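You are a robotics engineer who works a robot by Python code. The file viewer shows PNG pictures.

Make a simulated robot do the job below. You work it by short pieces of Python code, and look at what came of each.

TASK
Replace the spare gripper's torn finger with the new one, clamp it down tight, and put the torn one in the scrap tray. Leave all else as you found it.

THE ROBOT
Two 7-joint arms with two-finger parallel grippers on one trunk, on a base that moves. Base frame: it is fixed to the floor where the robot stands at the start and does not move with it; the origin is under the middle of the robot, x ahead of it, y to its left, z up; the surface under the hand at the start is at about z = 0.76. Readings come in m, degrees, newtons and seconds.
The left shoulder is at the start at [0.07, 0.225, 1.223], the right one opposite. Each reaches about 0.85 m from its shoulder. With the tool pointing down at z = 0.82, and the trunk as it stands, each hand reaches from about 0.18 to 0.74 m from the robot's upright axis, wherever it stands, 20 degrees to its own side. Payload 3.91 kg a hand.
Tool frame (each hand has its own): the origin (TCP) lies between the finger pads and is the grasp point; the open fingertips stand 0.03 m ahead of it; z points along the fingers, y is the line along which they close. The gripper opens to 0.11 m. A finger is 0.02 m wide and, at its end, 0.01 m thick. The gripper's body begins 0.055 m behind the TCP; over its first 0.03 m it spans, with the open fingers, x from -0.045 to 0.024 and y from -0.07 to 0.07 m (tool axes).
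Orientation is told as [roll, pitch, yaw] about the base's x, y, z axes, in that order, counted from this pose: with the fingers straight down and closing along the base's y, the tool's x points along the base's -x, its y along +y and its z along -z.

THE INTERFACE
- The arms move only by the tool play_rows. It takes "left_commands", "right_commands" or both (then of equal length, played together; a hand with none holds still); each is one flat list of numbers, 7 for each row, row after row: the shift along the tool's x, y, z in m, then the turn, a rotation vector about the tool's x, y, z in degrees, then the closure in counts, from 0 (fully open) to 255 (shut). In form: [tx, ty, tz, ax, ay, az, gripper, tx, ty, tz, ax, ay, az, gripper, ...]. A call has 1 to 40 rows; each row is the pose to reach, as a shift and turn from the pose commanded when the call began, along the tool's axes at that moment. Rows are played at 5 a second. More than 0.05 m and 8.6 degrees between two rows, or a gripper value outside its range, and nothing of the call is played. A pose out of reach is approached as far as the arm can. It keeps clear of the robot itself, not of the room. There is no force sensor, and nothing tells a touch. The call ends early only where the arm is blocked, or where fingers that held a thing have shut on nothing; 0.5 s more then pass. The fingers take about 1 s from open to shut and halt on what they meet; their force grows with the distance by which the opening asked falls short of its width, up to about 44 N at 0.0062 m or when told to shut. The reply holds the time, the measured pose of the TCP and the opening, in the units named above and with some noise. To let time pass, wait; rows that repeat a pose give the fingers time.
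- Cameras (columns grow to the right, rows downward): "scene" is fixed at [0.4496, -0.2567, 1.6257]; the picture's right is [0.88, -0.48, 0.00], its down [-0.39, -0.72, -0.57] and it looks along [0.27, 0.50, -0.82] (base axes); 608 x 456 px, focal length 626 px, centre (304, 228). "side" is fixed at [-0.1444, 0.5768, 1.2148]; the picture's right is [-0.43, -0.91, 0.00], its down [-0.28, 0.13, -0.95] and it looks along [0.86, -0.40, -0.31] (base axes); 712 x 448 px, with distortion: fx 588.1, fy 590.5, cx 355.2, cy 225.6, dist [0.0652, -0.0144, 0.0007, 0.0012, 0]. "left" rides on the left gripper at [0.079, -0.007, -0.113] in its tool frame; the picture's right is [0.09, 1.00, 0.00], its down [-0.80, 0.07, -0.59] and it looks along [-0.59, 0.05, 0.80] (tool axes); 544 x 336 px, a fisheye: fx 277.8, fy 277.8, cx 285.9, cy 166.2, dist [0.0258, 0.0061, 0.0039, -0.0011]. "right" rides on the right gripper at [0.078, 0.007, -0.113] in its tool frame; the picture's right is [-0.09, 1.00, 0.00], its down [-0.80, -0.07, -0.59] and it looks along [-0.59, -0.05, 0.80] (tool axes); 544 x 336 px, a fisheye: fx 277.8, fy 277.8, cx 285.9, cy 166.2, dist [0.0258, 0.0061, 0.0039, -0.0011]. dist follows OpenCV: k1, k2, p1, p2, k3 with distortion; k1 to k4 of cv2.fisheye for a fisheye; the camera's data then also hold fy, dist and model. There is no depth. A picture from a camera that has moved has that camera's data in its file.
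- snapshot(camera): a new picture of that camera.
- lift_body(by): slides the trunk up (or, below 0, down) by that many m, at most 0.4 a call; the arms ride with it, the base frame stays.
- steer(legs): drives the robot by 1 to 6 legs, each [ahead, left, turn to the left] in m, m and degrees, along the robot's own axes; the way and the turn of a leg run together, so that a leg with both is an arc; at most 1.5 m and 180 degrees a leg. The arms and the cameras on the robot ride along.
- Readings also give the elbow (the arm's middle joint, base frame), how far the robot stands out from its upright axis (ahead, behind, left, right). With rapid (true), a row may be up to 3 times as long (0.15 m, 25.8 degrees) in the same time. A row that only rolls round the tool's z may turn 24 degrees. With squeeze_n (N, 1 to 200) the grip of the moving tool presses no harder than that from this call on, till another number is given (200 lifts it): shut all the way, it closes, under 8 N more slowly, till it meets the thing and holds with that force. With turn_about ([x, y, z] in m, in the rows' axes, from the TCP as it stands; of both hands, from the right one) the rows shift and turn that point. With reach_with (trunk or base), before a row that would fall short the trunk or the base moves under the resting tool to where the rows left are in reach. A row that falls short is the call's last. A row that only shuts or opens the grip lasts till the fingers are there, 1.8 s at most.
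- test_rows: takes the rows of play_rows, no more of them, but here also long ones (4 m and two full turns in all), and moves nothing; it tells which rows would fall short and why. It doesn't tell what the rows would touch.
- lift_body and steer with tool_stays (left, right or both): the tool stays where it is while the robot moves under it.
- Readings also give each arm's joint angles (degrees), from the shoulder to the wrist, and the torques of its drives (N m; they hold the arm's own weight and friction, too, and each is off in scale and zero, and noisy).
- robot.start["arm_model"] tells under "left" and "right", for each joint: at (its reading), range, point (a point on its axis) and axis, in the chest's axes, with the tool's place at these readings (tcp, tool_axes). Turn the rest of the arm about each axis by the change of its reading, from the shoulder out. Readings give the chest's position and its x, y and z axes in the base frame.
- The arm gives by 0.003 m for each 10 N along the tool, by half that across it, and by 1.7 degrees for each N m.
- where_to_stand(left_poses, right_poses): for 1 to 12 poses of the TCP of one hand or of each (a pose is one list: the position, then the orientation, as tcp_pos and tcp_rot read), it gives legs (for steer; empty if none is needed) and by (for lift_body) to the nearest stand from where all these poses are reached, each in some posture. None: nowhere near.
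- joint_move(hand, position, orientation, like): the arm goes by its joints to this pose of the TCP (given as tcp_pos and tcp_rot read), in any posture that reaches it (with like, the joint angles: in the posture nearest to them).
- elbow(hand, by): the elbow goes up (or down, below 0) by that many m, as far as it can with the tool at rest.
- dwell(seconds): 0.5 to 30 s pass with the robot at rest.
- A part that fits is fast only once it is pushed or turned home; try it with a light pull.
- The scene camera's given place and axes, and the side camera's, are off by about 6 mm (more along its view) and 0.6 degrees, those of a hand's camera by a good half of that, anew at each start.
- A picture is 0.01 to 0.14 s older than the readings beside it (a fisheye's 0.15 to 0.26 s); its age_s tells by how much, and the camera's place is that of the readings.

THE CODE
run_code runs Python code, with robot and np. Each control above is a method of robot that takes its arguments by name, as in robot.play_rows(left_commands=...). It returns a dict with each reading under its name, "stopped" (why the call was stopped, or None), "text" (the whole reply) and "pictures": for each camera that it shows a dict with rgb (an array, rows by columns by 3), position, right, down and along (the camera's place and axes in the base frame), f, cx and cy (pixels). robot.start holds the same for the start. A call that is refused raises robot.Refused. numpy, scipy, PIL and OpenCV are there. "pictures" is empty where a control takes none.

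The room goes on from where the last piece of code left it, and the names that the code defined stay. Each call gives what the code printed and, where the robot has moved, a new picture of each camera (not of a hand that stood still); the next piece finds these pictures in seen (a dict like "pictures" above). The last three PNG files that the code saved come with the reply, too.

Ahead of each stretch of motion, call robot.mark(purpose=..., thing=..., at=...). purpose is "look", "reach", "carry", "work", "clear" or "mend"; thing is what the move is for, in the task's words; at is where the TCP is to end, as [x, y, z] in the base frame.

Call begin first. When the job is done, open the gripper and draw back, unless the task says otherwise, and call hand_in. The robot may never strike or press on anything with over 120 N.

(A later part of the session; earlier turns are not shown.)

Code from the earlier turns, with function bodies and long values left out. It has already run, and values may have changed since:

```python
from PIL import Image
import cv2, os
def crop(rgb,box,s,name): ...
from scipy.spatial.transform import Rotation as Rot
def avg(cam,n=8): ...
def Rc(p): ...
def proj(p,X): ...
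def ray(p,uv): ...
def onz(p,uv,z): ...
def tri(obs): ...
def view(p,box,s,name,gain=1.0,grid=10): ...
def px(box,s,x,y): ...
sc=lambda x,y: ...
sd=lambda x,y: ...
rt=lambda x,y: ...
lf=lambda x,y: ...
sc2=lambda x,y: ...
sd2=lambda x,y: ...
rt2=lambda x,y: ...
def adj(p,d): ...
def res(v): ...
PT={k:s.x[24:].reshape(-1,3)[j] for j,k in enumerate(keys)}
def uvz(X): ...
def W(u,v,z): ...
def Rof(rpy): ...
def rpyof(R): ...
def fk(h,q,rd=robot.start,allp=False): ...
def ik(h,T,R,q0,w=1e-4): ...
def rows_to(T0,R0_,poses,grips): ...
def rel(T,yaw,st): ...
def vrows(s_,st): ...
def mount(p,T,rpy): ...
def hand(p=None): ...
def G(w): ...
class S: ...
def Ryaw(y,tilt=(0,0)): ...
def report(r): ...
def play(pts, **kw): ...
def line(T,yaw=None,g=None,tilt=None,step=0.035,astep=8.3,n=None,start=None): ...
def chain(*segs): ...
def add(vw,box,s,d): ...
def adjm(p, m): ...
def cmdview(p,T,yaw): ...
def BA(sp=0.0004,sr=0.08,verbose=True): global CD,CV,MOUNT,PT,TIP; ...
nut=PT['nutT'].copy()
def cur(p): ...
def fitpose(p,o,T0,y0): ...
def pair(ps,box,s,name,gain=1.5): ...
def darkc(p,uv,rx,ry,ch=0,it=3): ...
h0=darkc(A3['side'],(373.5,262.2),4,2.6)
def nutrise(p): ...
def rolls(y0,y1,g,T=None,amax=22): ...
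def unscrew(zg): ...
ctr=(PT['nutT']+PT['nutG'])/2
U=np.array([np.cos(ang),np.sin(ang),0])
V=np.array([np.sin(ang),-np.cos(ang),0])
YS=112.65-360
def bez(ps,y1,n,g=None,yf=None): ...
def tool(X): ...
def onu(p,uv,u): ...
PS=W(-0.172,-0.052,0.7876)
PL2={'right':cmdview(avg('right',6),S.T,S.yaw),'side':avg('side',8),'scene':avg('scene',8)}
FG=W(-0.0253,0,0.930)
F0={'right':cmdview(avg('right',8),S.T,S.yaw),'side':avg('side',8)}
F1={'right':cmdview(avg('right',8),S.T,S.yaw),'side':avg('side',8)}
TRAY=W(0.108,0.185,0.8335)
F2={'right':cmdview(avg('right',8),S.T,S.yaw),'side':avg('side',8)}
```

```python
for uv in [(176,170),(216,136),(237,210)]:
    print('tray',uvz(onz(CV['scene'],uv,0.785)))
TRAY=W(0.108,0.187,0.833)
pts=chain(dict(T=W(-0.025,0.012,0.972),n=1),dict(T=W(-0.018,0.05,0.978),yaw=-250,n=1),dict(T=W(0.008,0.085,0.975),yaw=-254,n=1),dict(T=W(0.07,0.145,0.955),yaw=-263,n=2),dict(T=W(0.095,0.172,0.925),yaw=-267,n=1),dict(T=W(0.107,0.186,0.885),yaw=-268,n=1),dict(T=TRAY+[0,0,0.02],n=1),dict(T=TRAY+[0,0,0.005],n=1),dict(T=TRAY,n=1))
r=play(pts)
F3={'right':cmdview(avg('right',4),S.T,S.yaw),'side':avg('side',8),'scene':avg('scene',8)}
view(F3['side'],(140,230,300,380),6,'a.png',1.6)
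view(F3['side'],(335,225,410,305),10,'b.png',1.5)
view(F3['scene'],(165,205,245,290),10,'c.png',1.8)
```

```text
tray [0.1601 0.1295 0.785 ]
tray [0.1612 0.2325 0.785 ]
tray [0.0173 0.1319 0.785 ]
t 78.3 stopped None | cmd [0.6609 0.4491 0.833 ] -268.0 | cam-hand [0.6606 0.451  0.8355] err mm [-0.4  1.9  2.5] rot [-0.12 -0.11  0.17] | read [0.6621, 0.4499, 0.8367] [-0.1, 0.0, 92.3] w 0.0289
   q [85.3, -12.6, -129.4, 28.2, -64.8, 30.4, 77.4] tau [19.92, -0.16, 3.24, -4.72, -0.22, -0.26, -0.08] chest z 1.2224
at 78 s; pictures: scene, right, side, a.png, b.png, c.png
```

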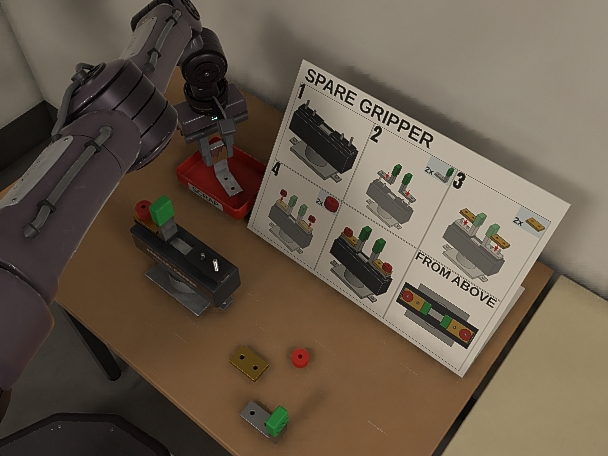

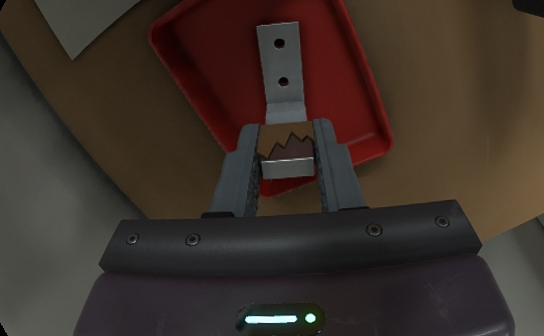

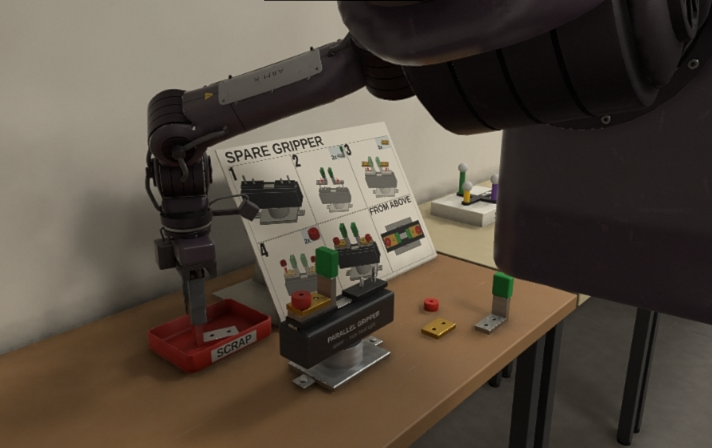

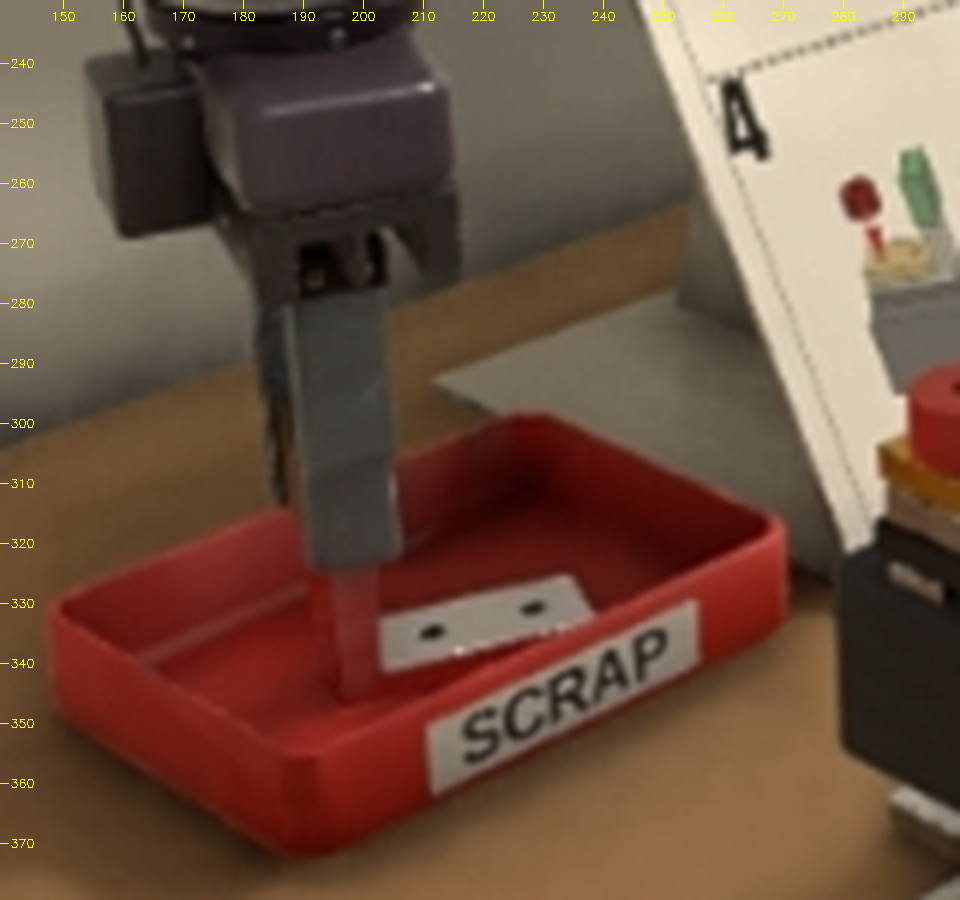

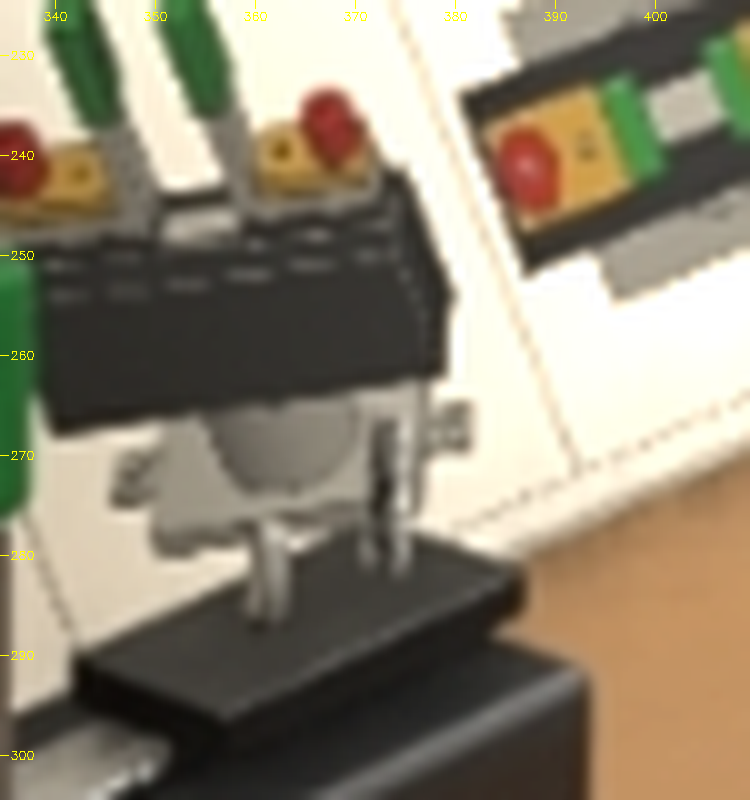

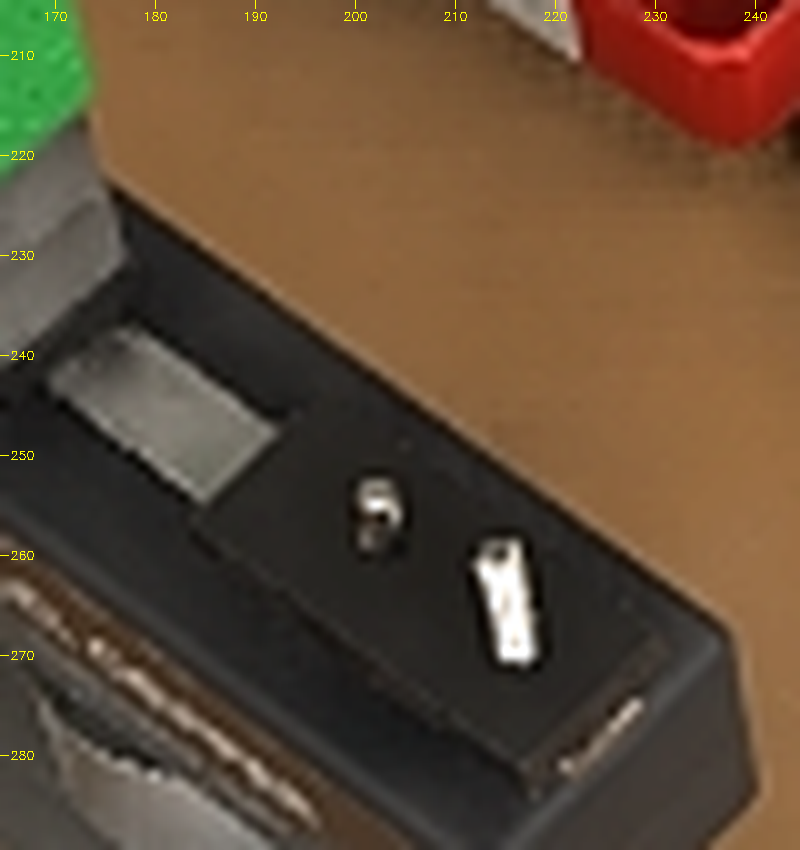

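```python
robot.mark(purpose='clear',thing='torn finger',at=list(map(float,TRAY+[0,0,0.05])))
play(chain(dict(T=TRAY,g=G(0.048),n=1),dict(T=TRAY+[0,0,0.048],n=2)))
NG=np.array([PT['newTop'][0],PT['newTop'][1],0.830]); print(uvz(NG))
robot.mark(purpose='reach',thing='new finger',at=list(map(float,NG)))
pts=chain(dict(T=W(0.098,0.16,0.95),yaw=-262,n=2),dict(T=W(0.055,0.10,0.995),yaw=-237.5,n=3),dict(T=W(-0.06,0.02,1.0),yaw=-179,n=7),dict(T=W(-0.2,-0.068,0.97),yaw=-120,n=7),dict(T=W(-0.26,-0.10,0.915),yaw=-86.5,n=4),dict(T=NG+[0,0,0.05],yaw=-70,n=2),dict(T=NG+[0,0,0.0405],yaw=-65.9,n=1),dict(T=NG+[0,0,0.04],yaw=-65.7,n=1))
r=play(pts)
N0={'right':cmdview(avg('right',8),S.T,S.yaw),'side':avg('side',8)}
print(proj(cur(N0['right']),[PT[k] for k in ('newOut','newIn','newTop','newC1','newC2')]))
view(N0['right'],(225,0,345,170),7,'a.png',1.5)
```

```text
t 80.0 stopped None | cmd [0.6609 0.4491 0.881 ] -268.0 | cam-hand [0.6619 0.4522 0.8832] err mm [1.  3.1 2.2] rot [-0.15 -0.02  0.14] | read [0.6638, 0.4523, 0.8844] [0.0, 0.1, 92.3] w 0.0478
   q [91.4, -9.7, -124.7, 34.2, -69.5, 29.0, 76.9] tau [20.2, -0.01, 3.96, -5.1, -0.24, -0.02, -0.1] chest z 1.2224
[-0.2723 -0.1035  0.83  ]
Traceback (most recent call last):
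  File "code37", line 7, in <module>
    r=play(pts)
  File "code13", line 29, in play
    assert 'every row' in t['text'],t['text']
           ^^^^^^^^^^^^^^^^^^^^^^^^
AssertionError: right hand would fall short: row 21, 22, 23, 24, 25, 26 (row 21: joint 3, 5 at its end (1 is at the shoulder); short by 0.008 m and 3.0 degrees; another posture of the arm reaches the last pose; with reach_with the robot looks for a place from which the rows are in reach)
at 80 s; pictures: scene, right, side
```

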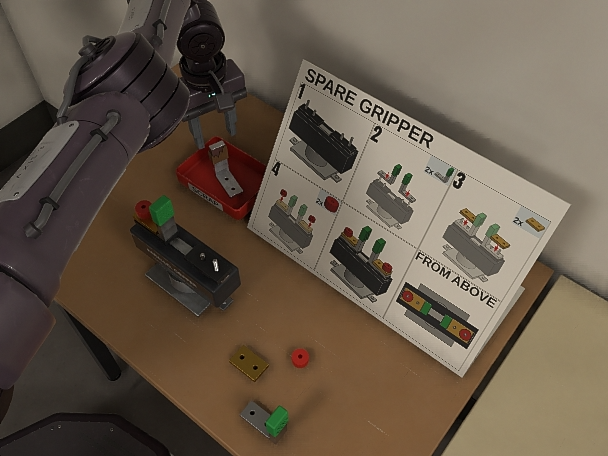

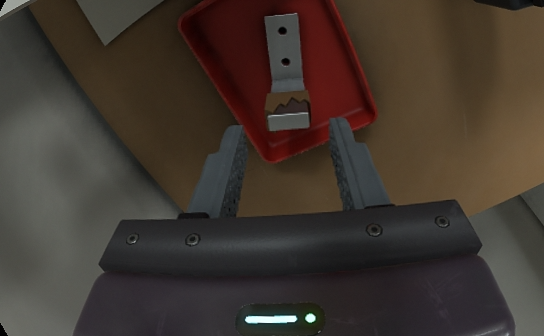

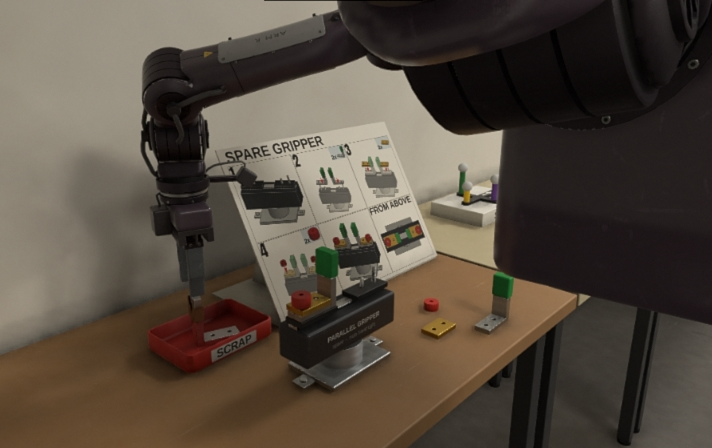

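```python
def test(pts):
    R0_=Ryaw(S.yaw,S.tilt); out=[]
    for T,y,g,tl in pts: out+=list(R0_.T@(np.array(T)-S.T))+[0,0,-(y-S.yaw),g]
    return robot.test_rows(right_commands=[float(x) for x in out])['text']
def pathA(z1,z2,z3):
    return chain(dict(T=W(0.098,0.16,0.94),yaw=-262,n=2),dict(T=W(0.055,0.10,0.98),yaw=-237.5,n=3),dict(T=W(-0.07,0.03,0.98),yaw=-179,n=7),dict(T=W(-0.2,-0.04,z1),yaw=-120,n=7),dict(T=W(-0.255,-0.088,z2),yaw=-86.5,n=4),dict(T=NG+[0,0,z3+0.005],yaw=-70,n=2),dict(T=NG+[0,0,z3+0.0005],yaw=-65.9,n=1),dict(T=NG+[0,0,z3],yaw=-65.7,n=1))
for a in [(0.92,0.885,0.04),(0.9,0.88,0.035)]:
    pts=pathA(*a); print(a,test(pts)); print(test(pts+[(NG,-65.7,S.g,S.tilt)]))
# close view of the new finger's foot, taken while the plate was laid down
c=adjm(PL2['right'],MOUNT)
view(PL2['right'],(345,0,425,85),10,'a.png',1.3)
h=darkc(PL2['right'],(385.5,44),11,11); print(h,uvz(onz(c,h,0.7648)),uvz(PT['newOut']))
q=np.array([86.2, 62.7, -122.6, 116.4, -57.5, -16.9, -125])
for z in (0.83,0.85,0.87,0.89):
    st=(0.0,0.0)
    b=np.array([0.1178,0.1593,0]); Rz=Rot.from_euler('z',-30.1,degrees=True).as_matrix()
    print(z,ik('right',Rz@(np.array([NG[0],NG[1],z])-b),Rof([0,0,-65.7-30.1]),q))
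```

```text
(0.92, 0.885, 0.04) every row is in reach
every row is in reach
(0.9, 0.88, 0.035) every row is in reach
every row is in reach
[385.44371352  43.94346622] [-0.225  -0.1057  0.7648] [-0.2249 -0.1047  0.7642]
0.83 (array([  88.6,   92.2, -118.9,  126.4,  -64.8,  -17.4, -143.9]), np.float64(0.0))
0.85 (array([  90.2,   94.1, -116. ,  128.6,  -69.3,  -15.8, -142.6]), np.float64(0.0))
0.87 (array([  91.9,   95.7, -113.1,  130.7,  -73.7,  -13.8, -141.1]), np.float64(0.0))
0.89 (array([  93.7,   97. , -110.1,  132.6,  -78. ,  -11.4, -139.7]), np.float64(0.0))
at 80 s; pictures: scene, side, a.png
```

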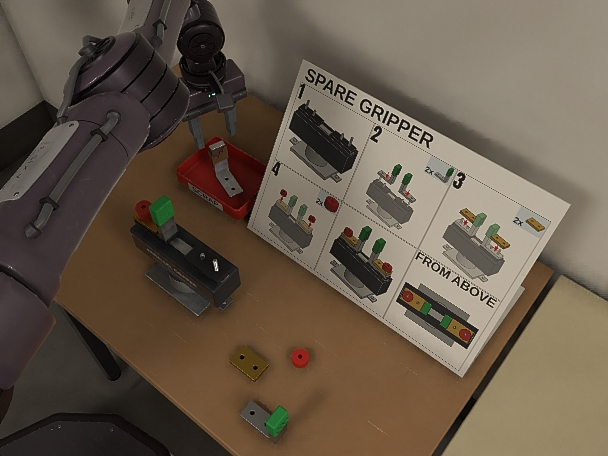

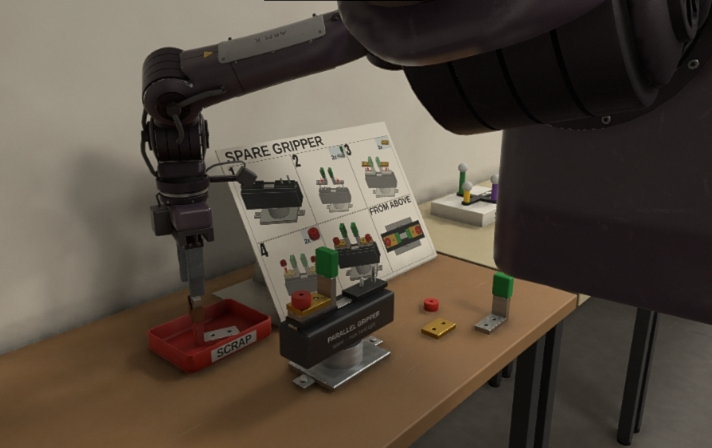

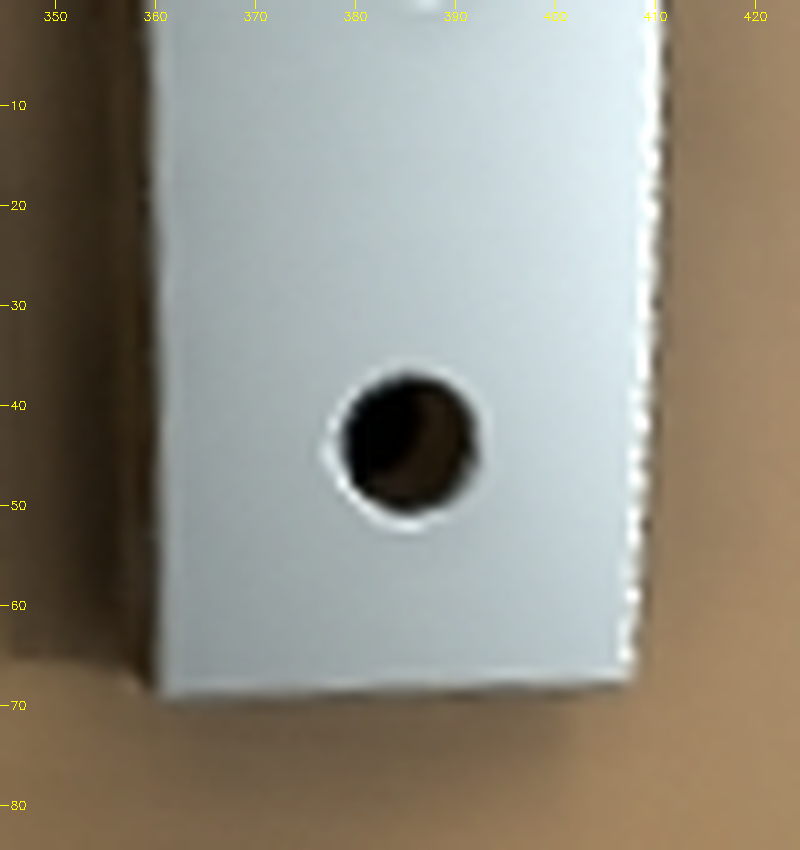

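```python
robot.mark(purpose='reach',thing='new finger',at=list(map(float,NG)))
r=play(pathA(0.92,0.885,0.04))
N0={'right':cmdview(avg('right',8),S.T,S.yaw),'side':avg('side',8)}
c=cur(N0['right']); pr=proj(c,[PT[k] for k in ('newOut','newIn','newTop','newC1','newC2')]); print(pr)
ho=darkc(N0['right'],pr[0],8,8); hi=darkc(N0['right'],pr[1],7,7); print(ho,hi)
Xo,Xi=onz(c,ho,0.7648),onz(c,hi,0.7648); print(tool(Xo),tool(Xi),np.degrees(np.arctan2(*(Xo-Xi)[1::-1])))
# the same for the torn finger as it was held
c2=adjm(F2['right'],MOUNT); HO=darkc(F2['right'],(279,43.5),9,9); HI=darkc(F2['right'],(283,81.5),8,8); print(HO,HI)
for h in (HO,HI): print((Ryaw(YS).T@(onz(c2,h,0.8948)-F2['right']['T'])).round(4))
view(N0['right'],(225,0,345,170),7,'a.png',1.5)
```

```text
t 86.2 stopped None | cmd [ 0.5393 -0.0137  0.87  ] -65.7 | cam-hand [ 0.5401 -0.0133  0.8713] err mm [0.9 0.4 1.3] rot [-0.01 -0.02 -0.09] | read [0.5414, -0.0129, 0.8718] [0.1, -0.1, -65.6] w 0.0478
   q [97.3, 96.4, -117.4, 130.7, -74.9, -13.8, -141.5] tau [3.83, -0.91, 7.26, 0.59, -0.16, -0.03, -0.04] chest z 1.2231
[[281.28362709  33.78061963]
 [284.01407596  65.86907429]
 [286.41388947 130.30335658]
 [262.38681621  19.04594999]
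 [296.98368259  15.41200085]]
[283.35961007  30.4659043 ] [286.07030976  62.44985389]
[0.05   0.002  0.1052] [0.0241 0.0018 0.1052] 113.85790189276007
[278.8412906  42.794201 ] [282.92964824  81.51641185]
[ 0.0479 -0.0006  0.0652]
[ 0.0216 -0.0005  0.0652]
at 86 s; pictures: scene, right, side, a.png
```

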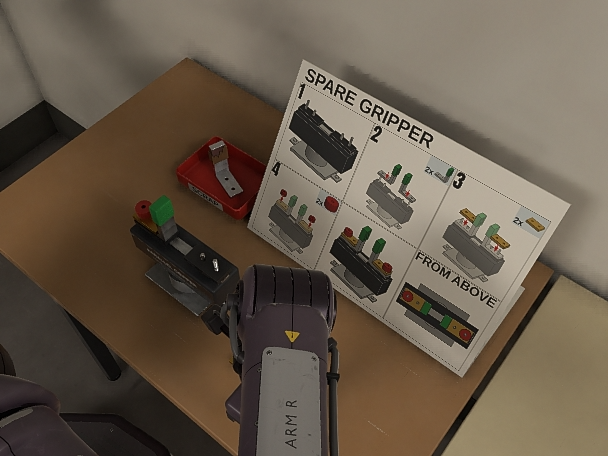

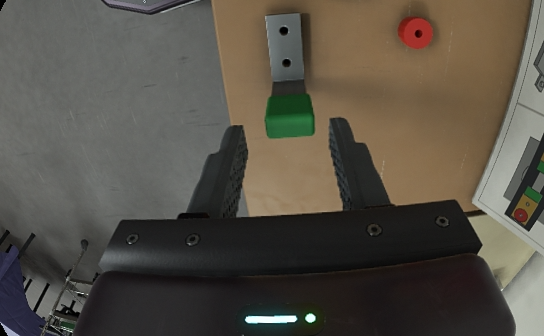

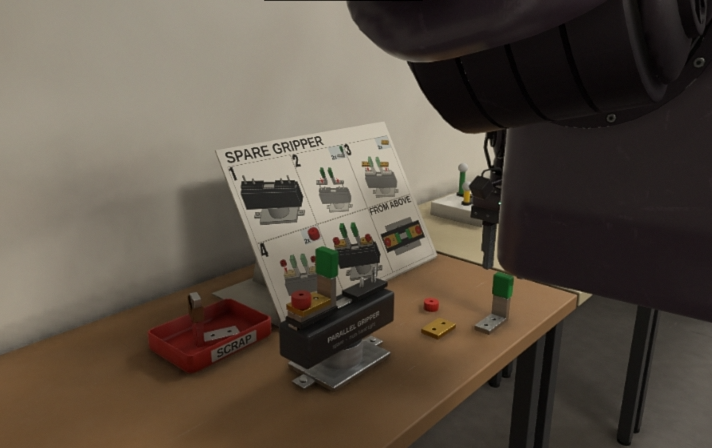

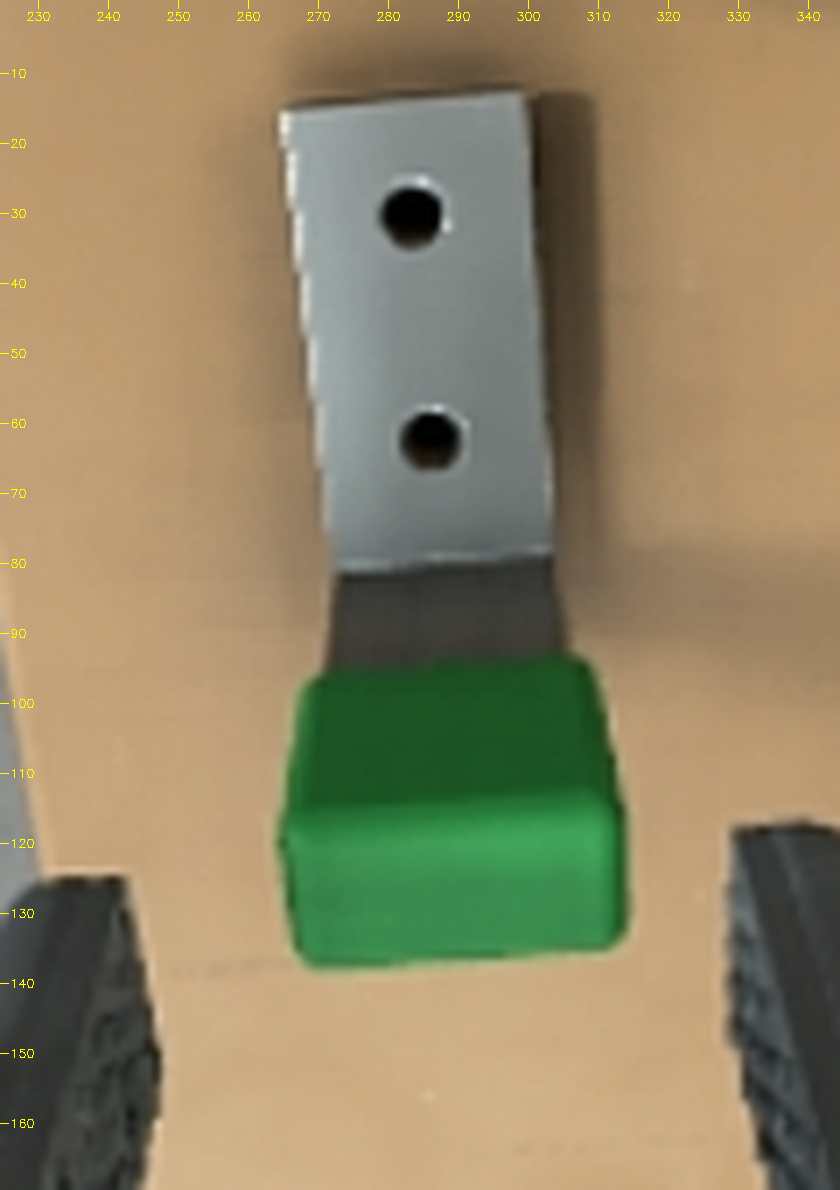

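```python
NG=NG+Ryaw(S.yaw)@np.array([0.0021,0.0018,0])
r=play(chain(dict(T=NG+[0,0,0.004],yaw=-66.2,n=2),dict(T=NG,n=1),dict(T=NG,g=255,n=1)))
N1={'right':cmdview(avg('right',8),S.T,S.yaw)}
print(darkc(N1['right'],HO,9,9)-HO,darkc(N1['right'],HI,8,8)-HI)
pair([F2['right'],N1['right']],(225,0,345,200),5,'a.png')
```

```text
t 88.2 stopped None | cmd [ 0.5401 -0.0111  0.83  ] -66.2 | cam-hand [ 0.5408 -0.0127  0.831 ] err mm [ 0.7 -1.6  1. ] rot [ 0.06 -0.05 -0.3 ] | read [0.5426, -0.0124, 0.8323] [0.0, 0.1, -66.3] w 0.0294
   q [92.0, 92.5, -121.4, 126.2, -65.3, -17.0, -143.6] tau [4.61, -0.56, 7.04, 0.71, -0.17, -0.1, -0.03] chest z 1.2231
[1.50842214 1.65520758] [0.99576218 1.11456603]
at 88 s; pictures: scene, right, side, a.png
```

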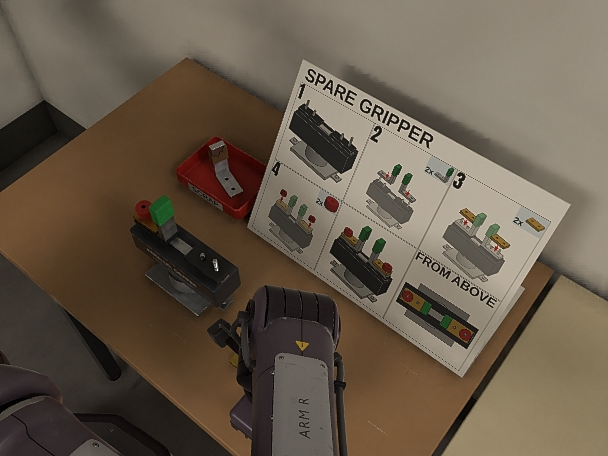

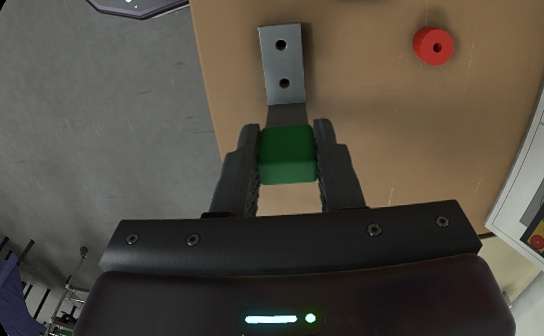

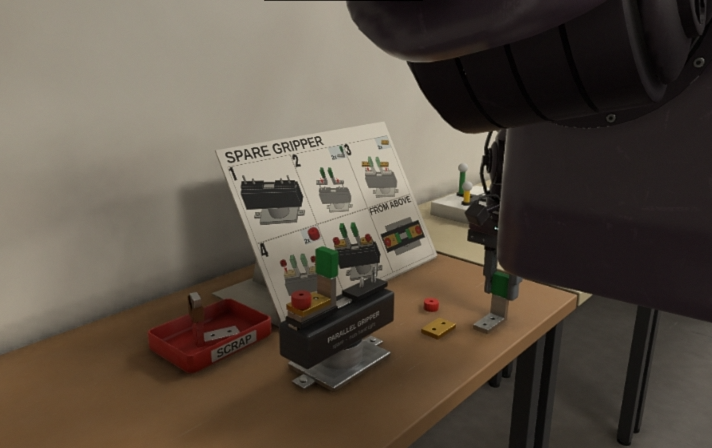

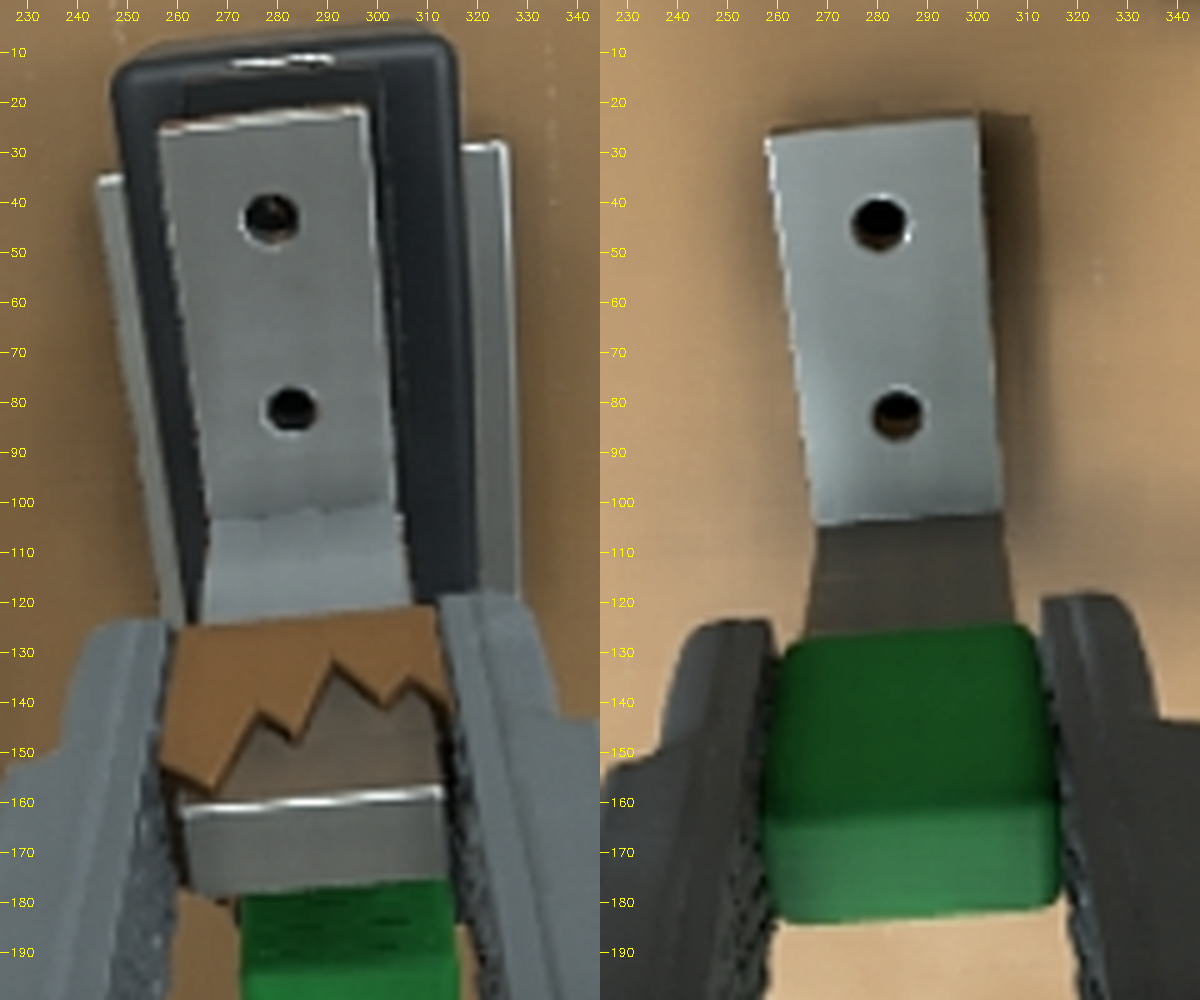

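```python
FN=W(-0.0253-0.0008,0.0003,0.930)
robot.mark(purpose='carry',thing='new finger',at=list(map(float,FN)))
pts=chain(dict(T=NG+[0,0,0.018],n=1),dict(T=W(-0.255,-0.088,0.87),yaw=-82.5,n=2),dict(T=W(-0.21,-0.045,0.905),yaw=-116,n=4),dict(T=W(-0.14,-0.008,0.965),yaw=-166,n=6),dict(T=W(-0.07,0,0.978),yaw=-216,n=6),dict(T=FN+[0,0,0.038]-0.005*U,yaw=-240.5,n=3),dict(T=FN+[0,0,0.031],yaw=YS+0.8,n=1),dict(T=FN+[0,0,0.030],yaw=YS+0.6,n=1))
r=play(pts)
N2={'right':cmdview(avg('right',8),S.T,S.yaw),'side':avg('side',8)}
print(darkc(N2['right'],HO,9,9)-HO,darkc(N2['right'],HI,8,8)-HI)
pair([F2['right'],N2['right']],(235,0,335,130),7,'a.png')
pair([F2['side'],N2['side']],(335,235,395,305),12,'b.png')
```

```text
t 93.4 stopped None | cmd [0.5402 0.2534 0.96  ] -246.8 | cam-hand [0.5409 0.2533 0.9613] err mm [ 0.6 -0.1  1.3] rot [ 0.23  0.01 -0.33] | read [0.54, 0.2539, 0.9616] [-0.1, -0.2, 113.1] w 0.0294
   q [112.4, 36.5, -115.2, 116.8, -71.4, 10.5, 85.3] tau [13.8, -0.07, 8.24, -2.37, -0.12, -0.17, -0.06] chest z 1.2225
[2.07177287 1.27479624] [1.54920219 0.68597633]
at 93 s; pictures: scene, right, side, a.png, b.png
```

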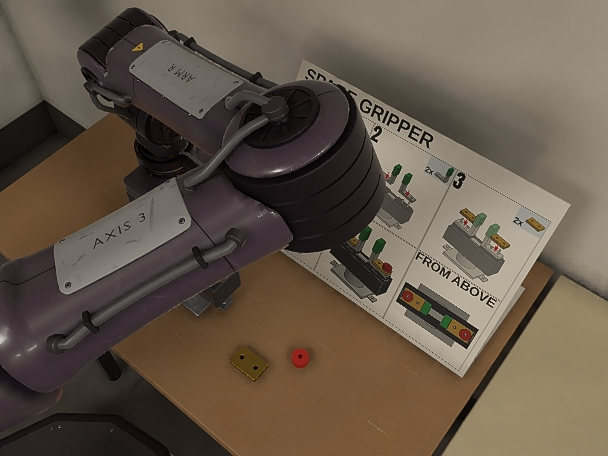

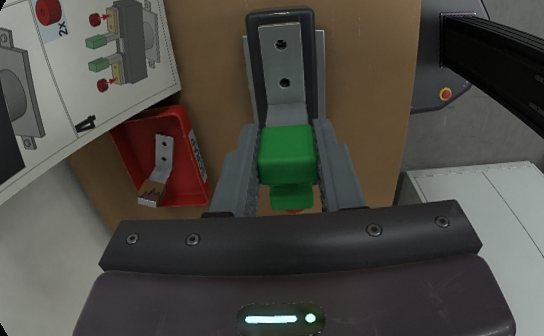

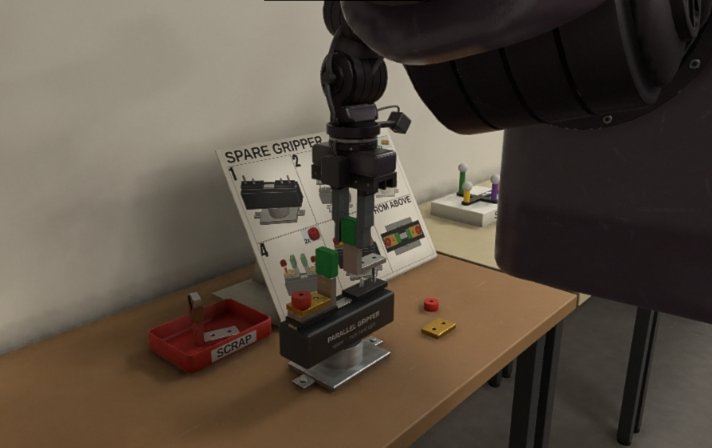

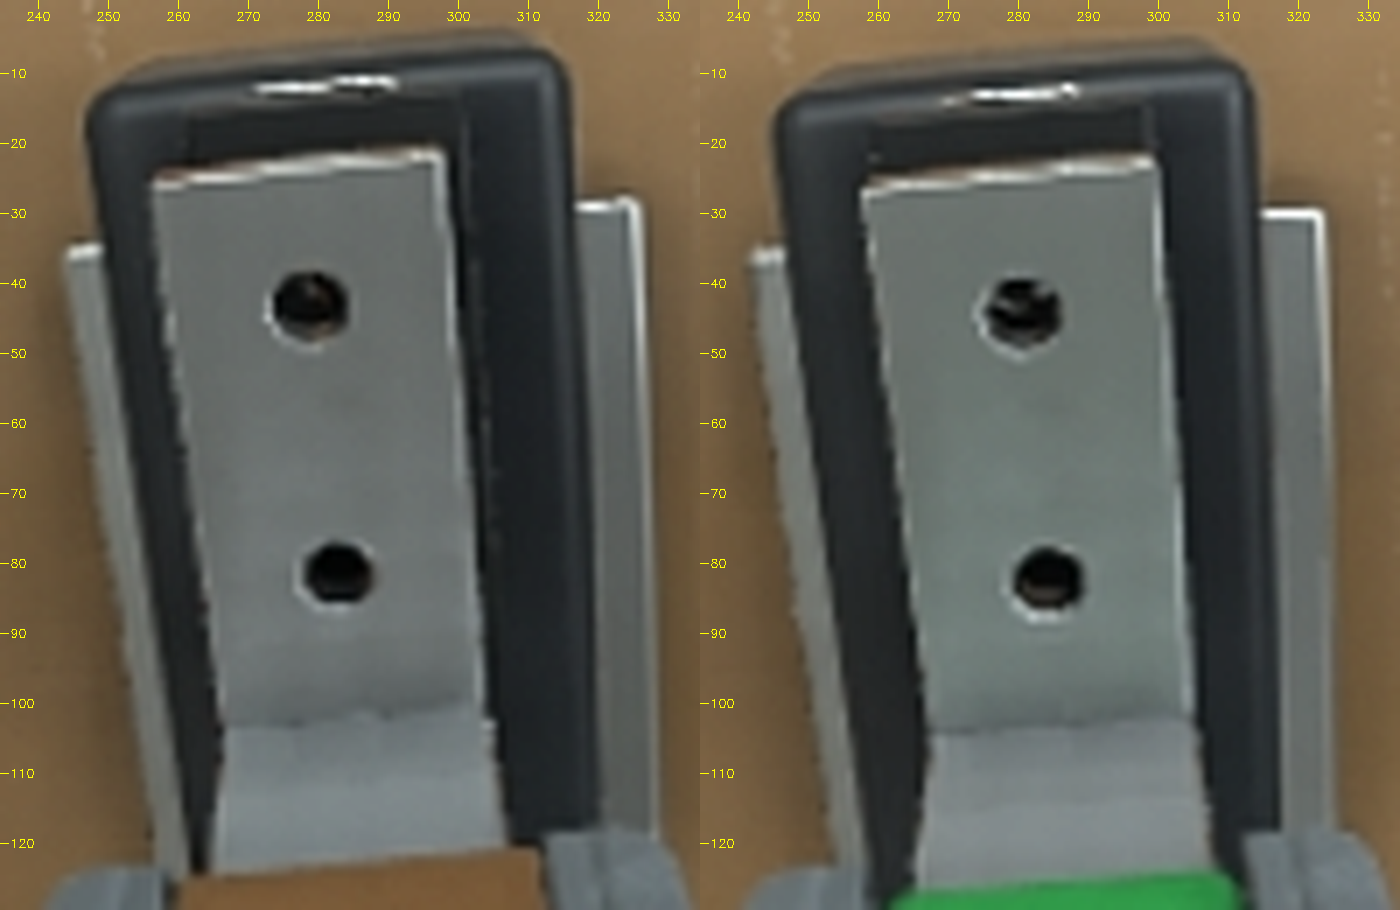

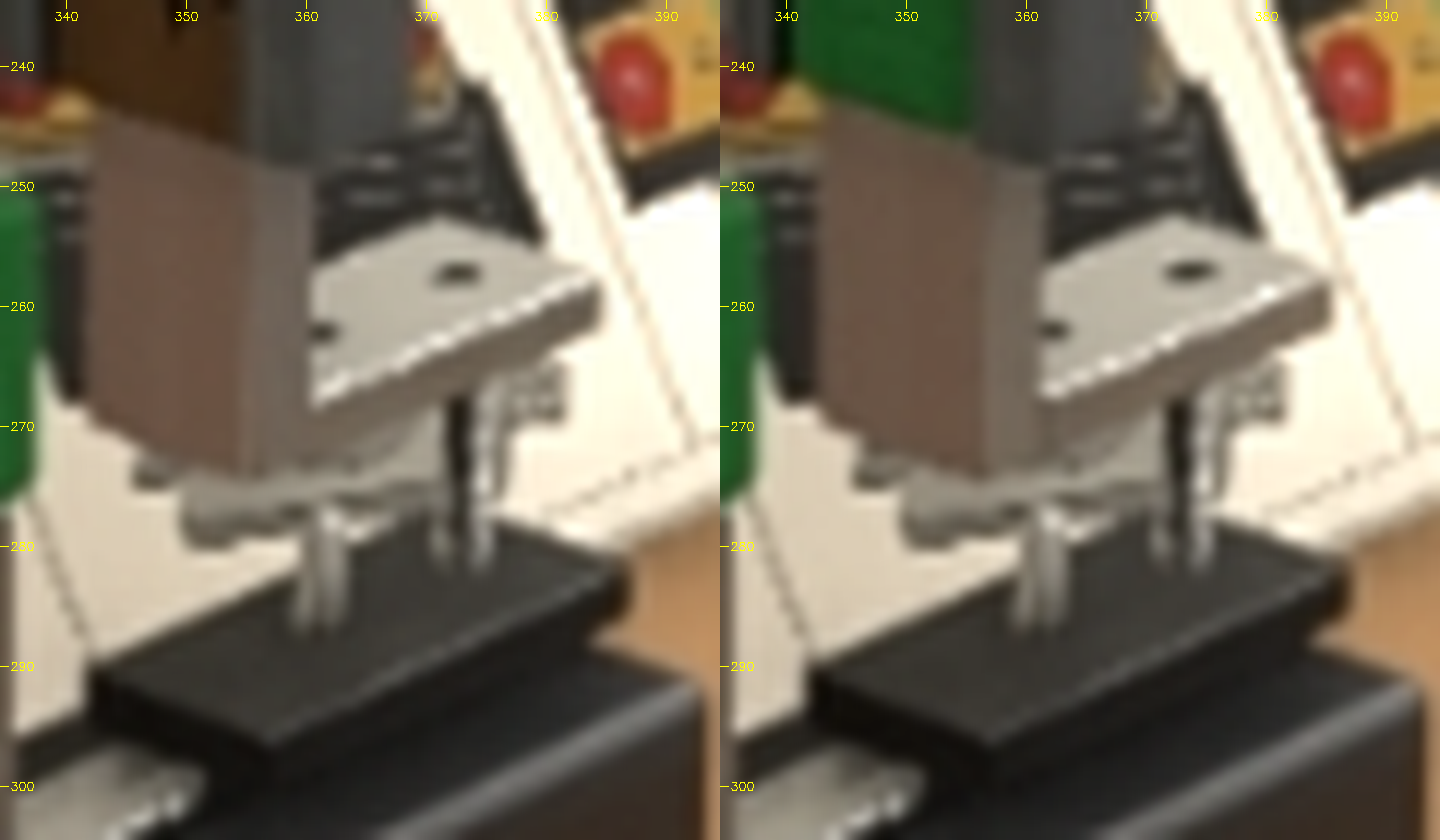

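```python
from scipy.ndimage import map_coordinates, gaussian_filter
def ortho(p,z,ur,vr,res=0.00025):
    c=adjm(p,MOUNT); us=np.arange(ur[0],ur[1],res); vs=np.arange(vr[0],vr[1],res)
    uu,vv=np.meshgrid(us,vs,indexing='ij')
    X=np.array([ctr[0],ctr[1],z])+uu.reshape(-1,1)*U+vv.reshape(-1,1)*V
    q=proj(c,X); return np.dstack([map_coordinates(p['rgb'][:,:,k].astype(float),[q[:,1],q[:,0]],order=3,mode='nearest').reshape(uu.shape) for k in range(3)])
def shift(pa,pb,z,ur,vr,m=0.004,res=0.0002,zb=None):
    def gr(a):
        g=np.log(gaussian_filter(np.clip(a.mean(2),0,255),2)+15); gy,gx=np.gradient(g); return np.dstack([gx,gy,0*gx]).astype(np.float32)
    a=gr(ortho(pa,z,ur,vr,res)); b=gr(ortho(pb,zb or z,(ur[0]-m,ur[1]+m),(vr[0]-m,vr[1]+m),res))
    R=cv2.matchTemplate(b,a,cv2.TM_CCORR_NORMED); i,j=np.unravel_index(R.argmax(),R.shape)
    sub=lambda l,c,r:0.5*(l-r)/(l-2*c+r)
    di=sub(*R[i-1:i+2,j]) if 0<i<R.shape[0]-1 else 0; dj=sub(*R[i,j-1:j+2]) if 0<j<R.shape[1]-1 else 0
    return np.round([((i+di)*res-m)*1000,((j+dj)*res-m)*1000,R.max()],2)
def fixshift(pa,pb):
    print('  end',shift(pa,pb,0.848,(-0.099,-0.0885),(-0.03,0.03)),'baseT',shift(pa,pb,0.764,(-0.068,-0.03),(-0.052,-0.041)),'baseF',shift(pa,pb,0.764,(-0.068,-0.03),(0.043,0.054)),'baseT far',shift(pa,pb,0.764,(-0.02,0.03),(-0.052,-0.041)))
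for nm,p in (('F1',F1),('F2',F2),('N2',N2)):
    print(nm); fixshift(F0['right'],p['right'])
for nm,p in (('F2',F2),('N2',N2)):
    c=adjm(p['right'],MOUNT); print(nm,uvz(onz(c,darkc(p['right'],HO,9,9),0.8948)),uvz(onz(c,darkc(p['right'],HI,8,8),0.8948)))
c=adjm(F0['right'],MOUNT)
print('F0 holes',uvz(onz(c,px((215,15),6,388,178),0.8648)),uvz(onz(c,px((215,15),6,411,403),0.8648)),'stud',uvz(onz(c,px((215,15),6,386,207),0.882)),'pin',uvz(onz(c,px((215,15),6,411,425),0.8725)))
ims=[ortho(p['right'],0.848,(-0.105,-0.02),(-0.04,0.04),0.000150) for p in (F0,F2,N2)]
Image.fromarray(np.clip(np.hstack(ims)*2,0,255).astype(np.uint8)).save('a.png')
print(darkc(F2['side'],(372.5,257),4,2.6),darkc(N2['side'],(373.5,257),4,2.6),h0, proj(CV['side'],[nut,nut+[0,0,0.0076],nut+0.001*U,nut+0.001*V]))
```

```text
F1
  end [-0.01  0.16  0.98] baseT [0.03 0.28 0.9 ] baseF [-0.13  0.78  0.85] baseT far [1.99 0.49 0.89]
F2
  end [-1.06 -1.41  0.92] baseT [-1.57 -2.22  0.86] baseF [-1.86 -1.25  0.88] baseT far [ 4.   -1.91  0.85]
N2
  end [-0.96  1.07  0.93] baseT [-1.13  0.89  0.91] baseF [-1.97  1.55  0.76] baseT far [4.   2.13 0.83]
F2 [-7.320e-02  6.000e-04  8.948e-01] [-4.690e-02  5.000e-04  8.948e-01]
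N2 [-7.310e-02  2.000e-04  8.948e-01] [-0.0471  0.      0.8948]
F0 holes [-7.230e-02  5.000e-04  8.648e-01] [-4.680e-02  4.000e-04  8.648e-01] stud [-7.28e-02  2.00e-04  8.82e-01] pin [-4.690e-02  3.000e-04  8.725e-01]
[372.66521233 257.46422339] [373.66267943 257.25837321] [373.48376754 262.44328657] [[373.66067862 262.06055301]
 [373.72337158 257.17621731]
 [373.21589179 262.25313373]
 [373.13623304 261.88516906]]
at 93 s; pictures: a.png
```

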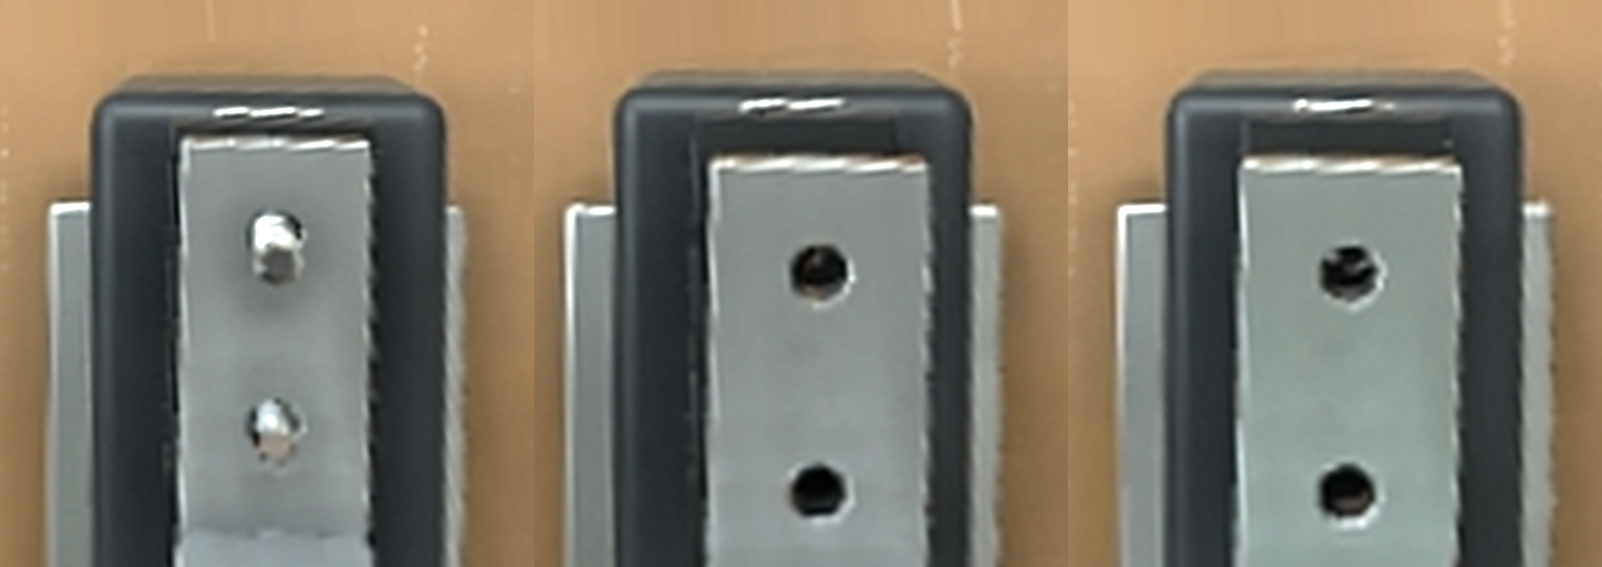

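```python
FN=FN-0.0008*U+0.0009*V
r=play(chain(dict(T=FN+[0,0,0.0275],n=1),dict(T=FN+[0,0,0.022],n=2)))
def fchk():
    N={'right':cmdview(avg('right',8),S.T,S.yaw),'side':avg('side',8)}
    fixshift(F0['right'],N['right']); return N
N3=fchk()
pair([N2['right'],N3['right']],(235,0,335,130),7,'a.png')
pair([N2['side'],N3['side']],(335,235,395,305),12,'b.png')
```

```text
t 94.5 stopped None | cmd [0.5414 0.2531 0.952 ] -246.8 | cam-hand [0.542  0.2544 0.9534] err mm [0.6 1.4 1.4] rot [ 0.04  0.12 -0.29] | read [0.5427, 0.2535, 0.9543] [0.1, -0.3, 113.1] w 0.0294
   q [111.4, 36.3, -115.8, 116.2, -70.8, 9.7, 84.8] tau [14.24, -0.35, 8.57, -3.13, -0.06, -0.34, -0.14] chest z 1.2224
  end [-1.26  0.67  0.92] baseT [-1.75  0.15  0.86] baseF [-1.99  0.57  0.86] baseT far [ 4.   -0.04  0.85]
at 94 s; pictures: scene, right, side, a.png, b.png
```

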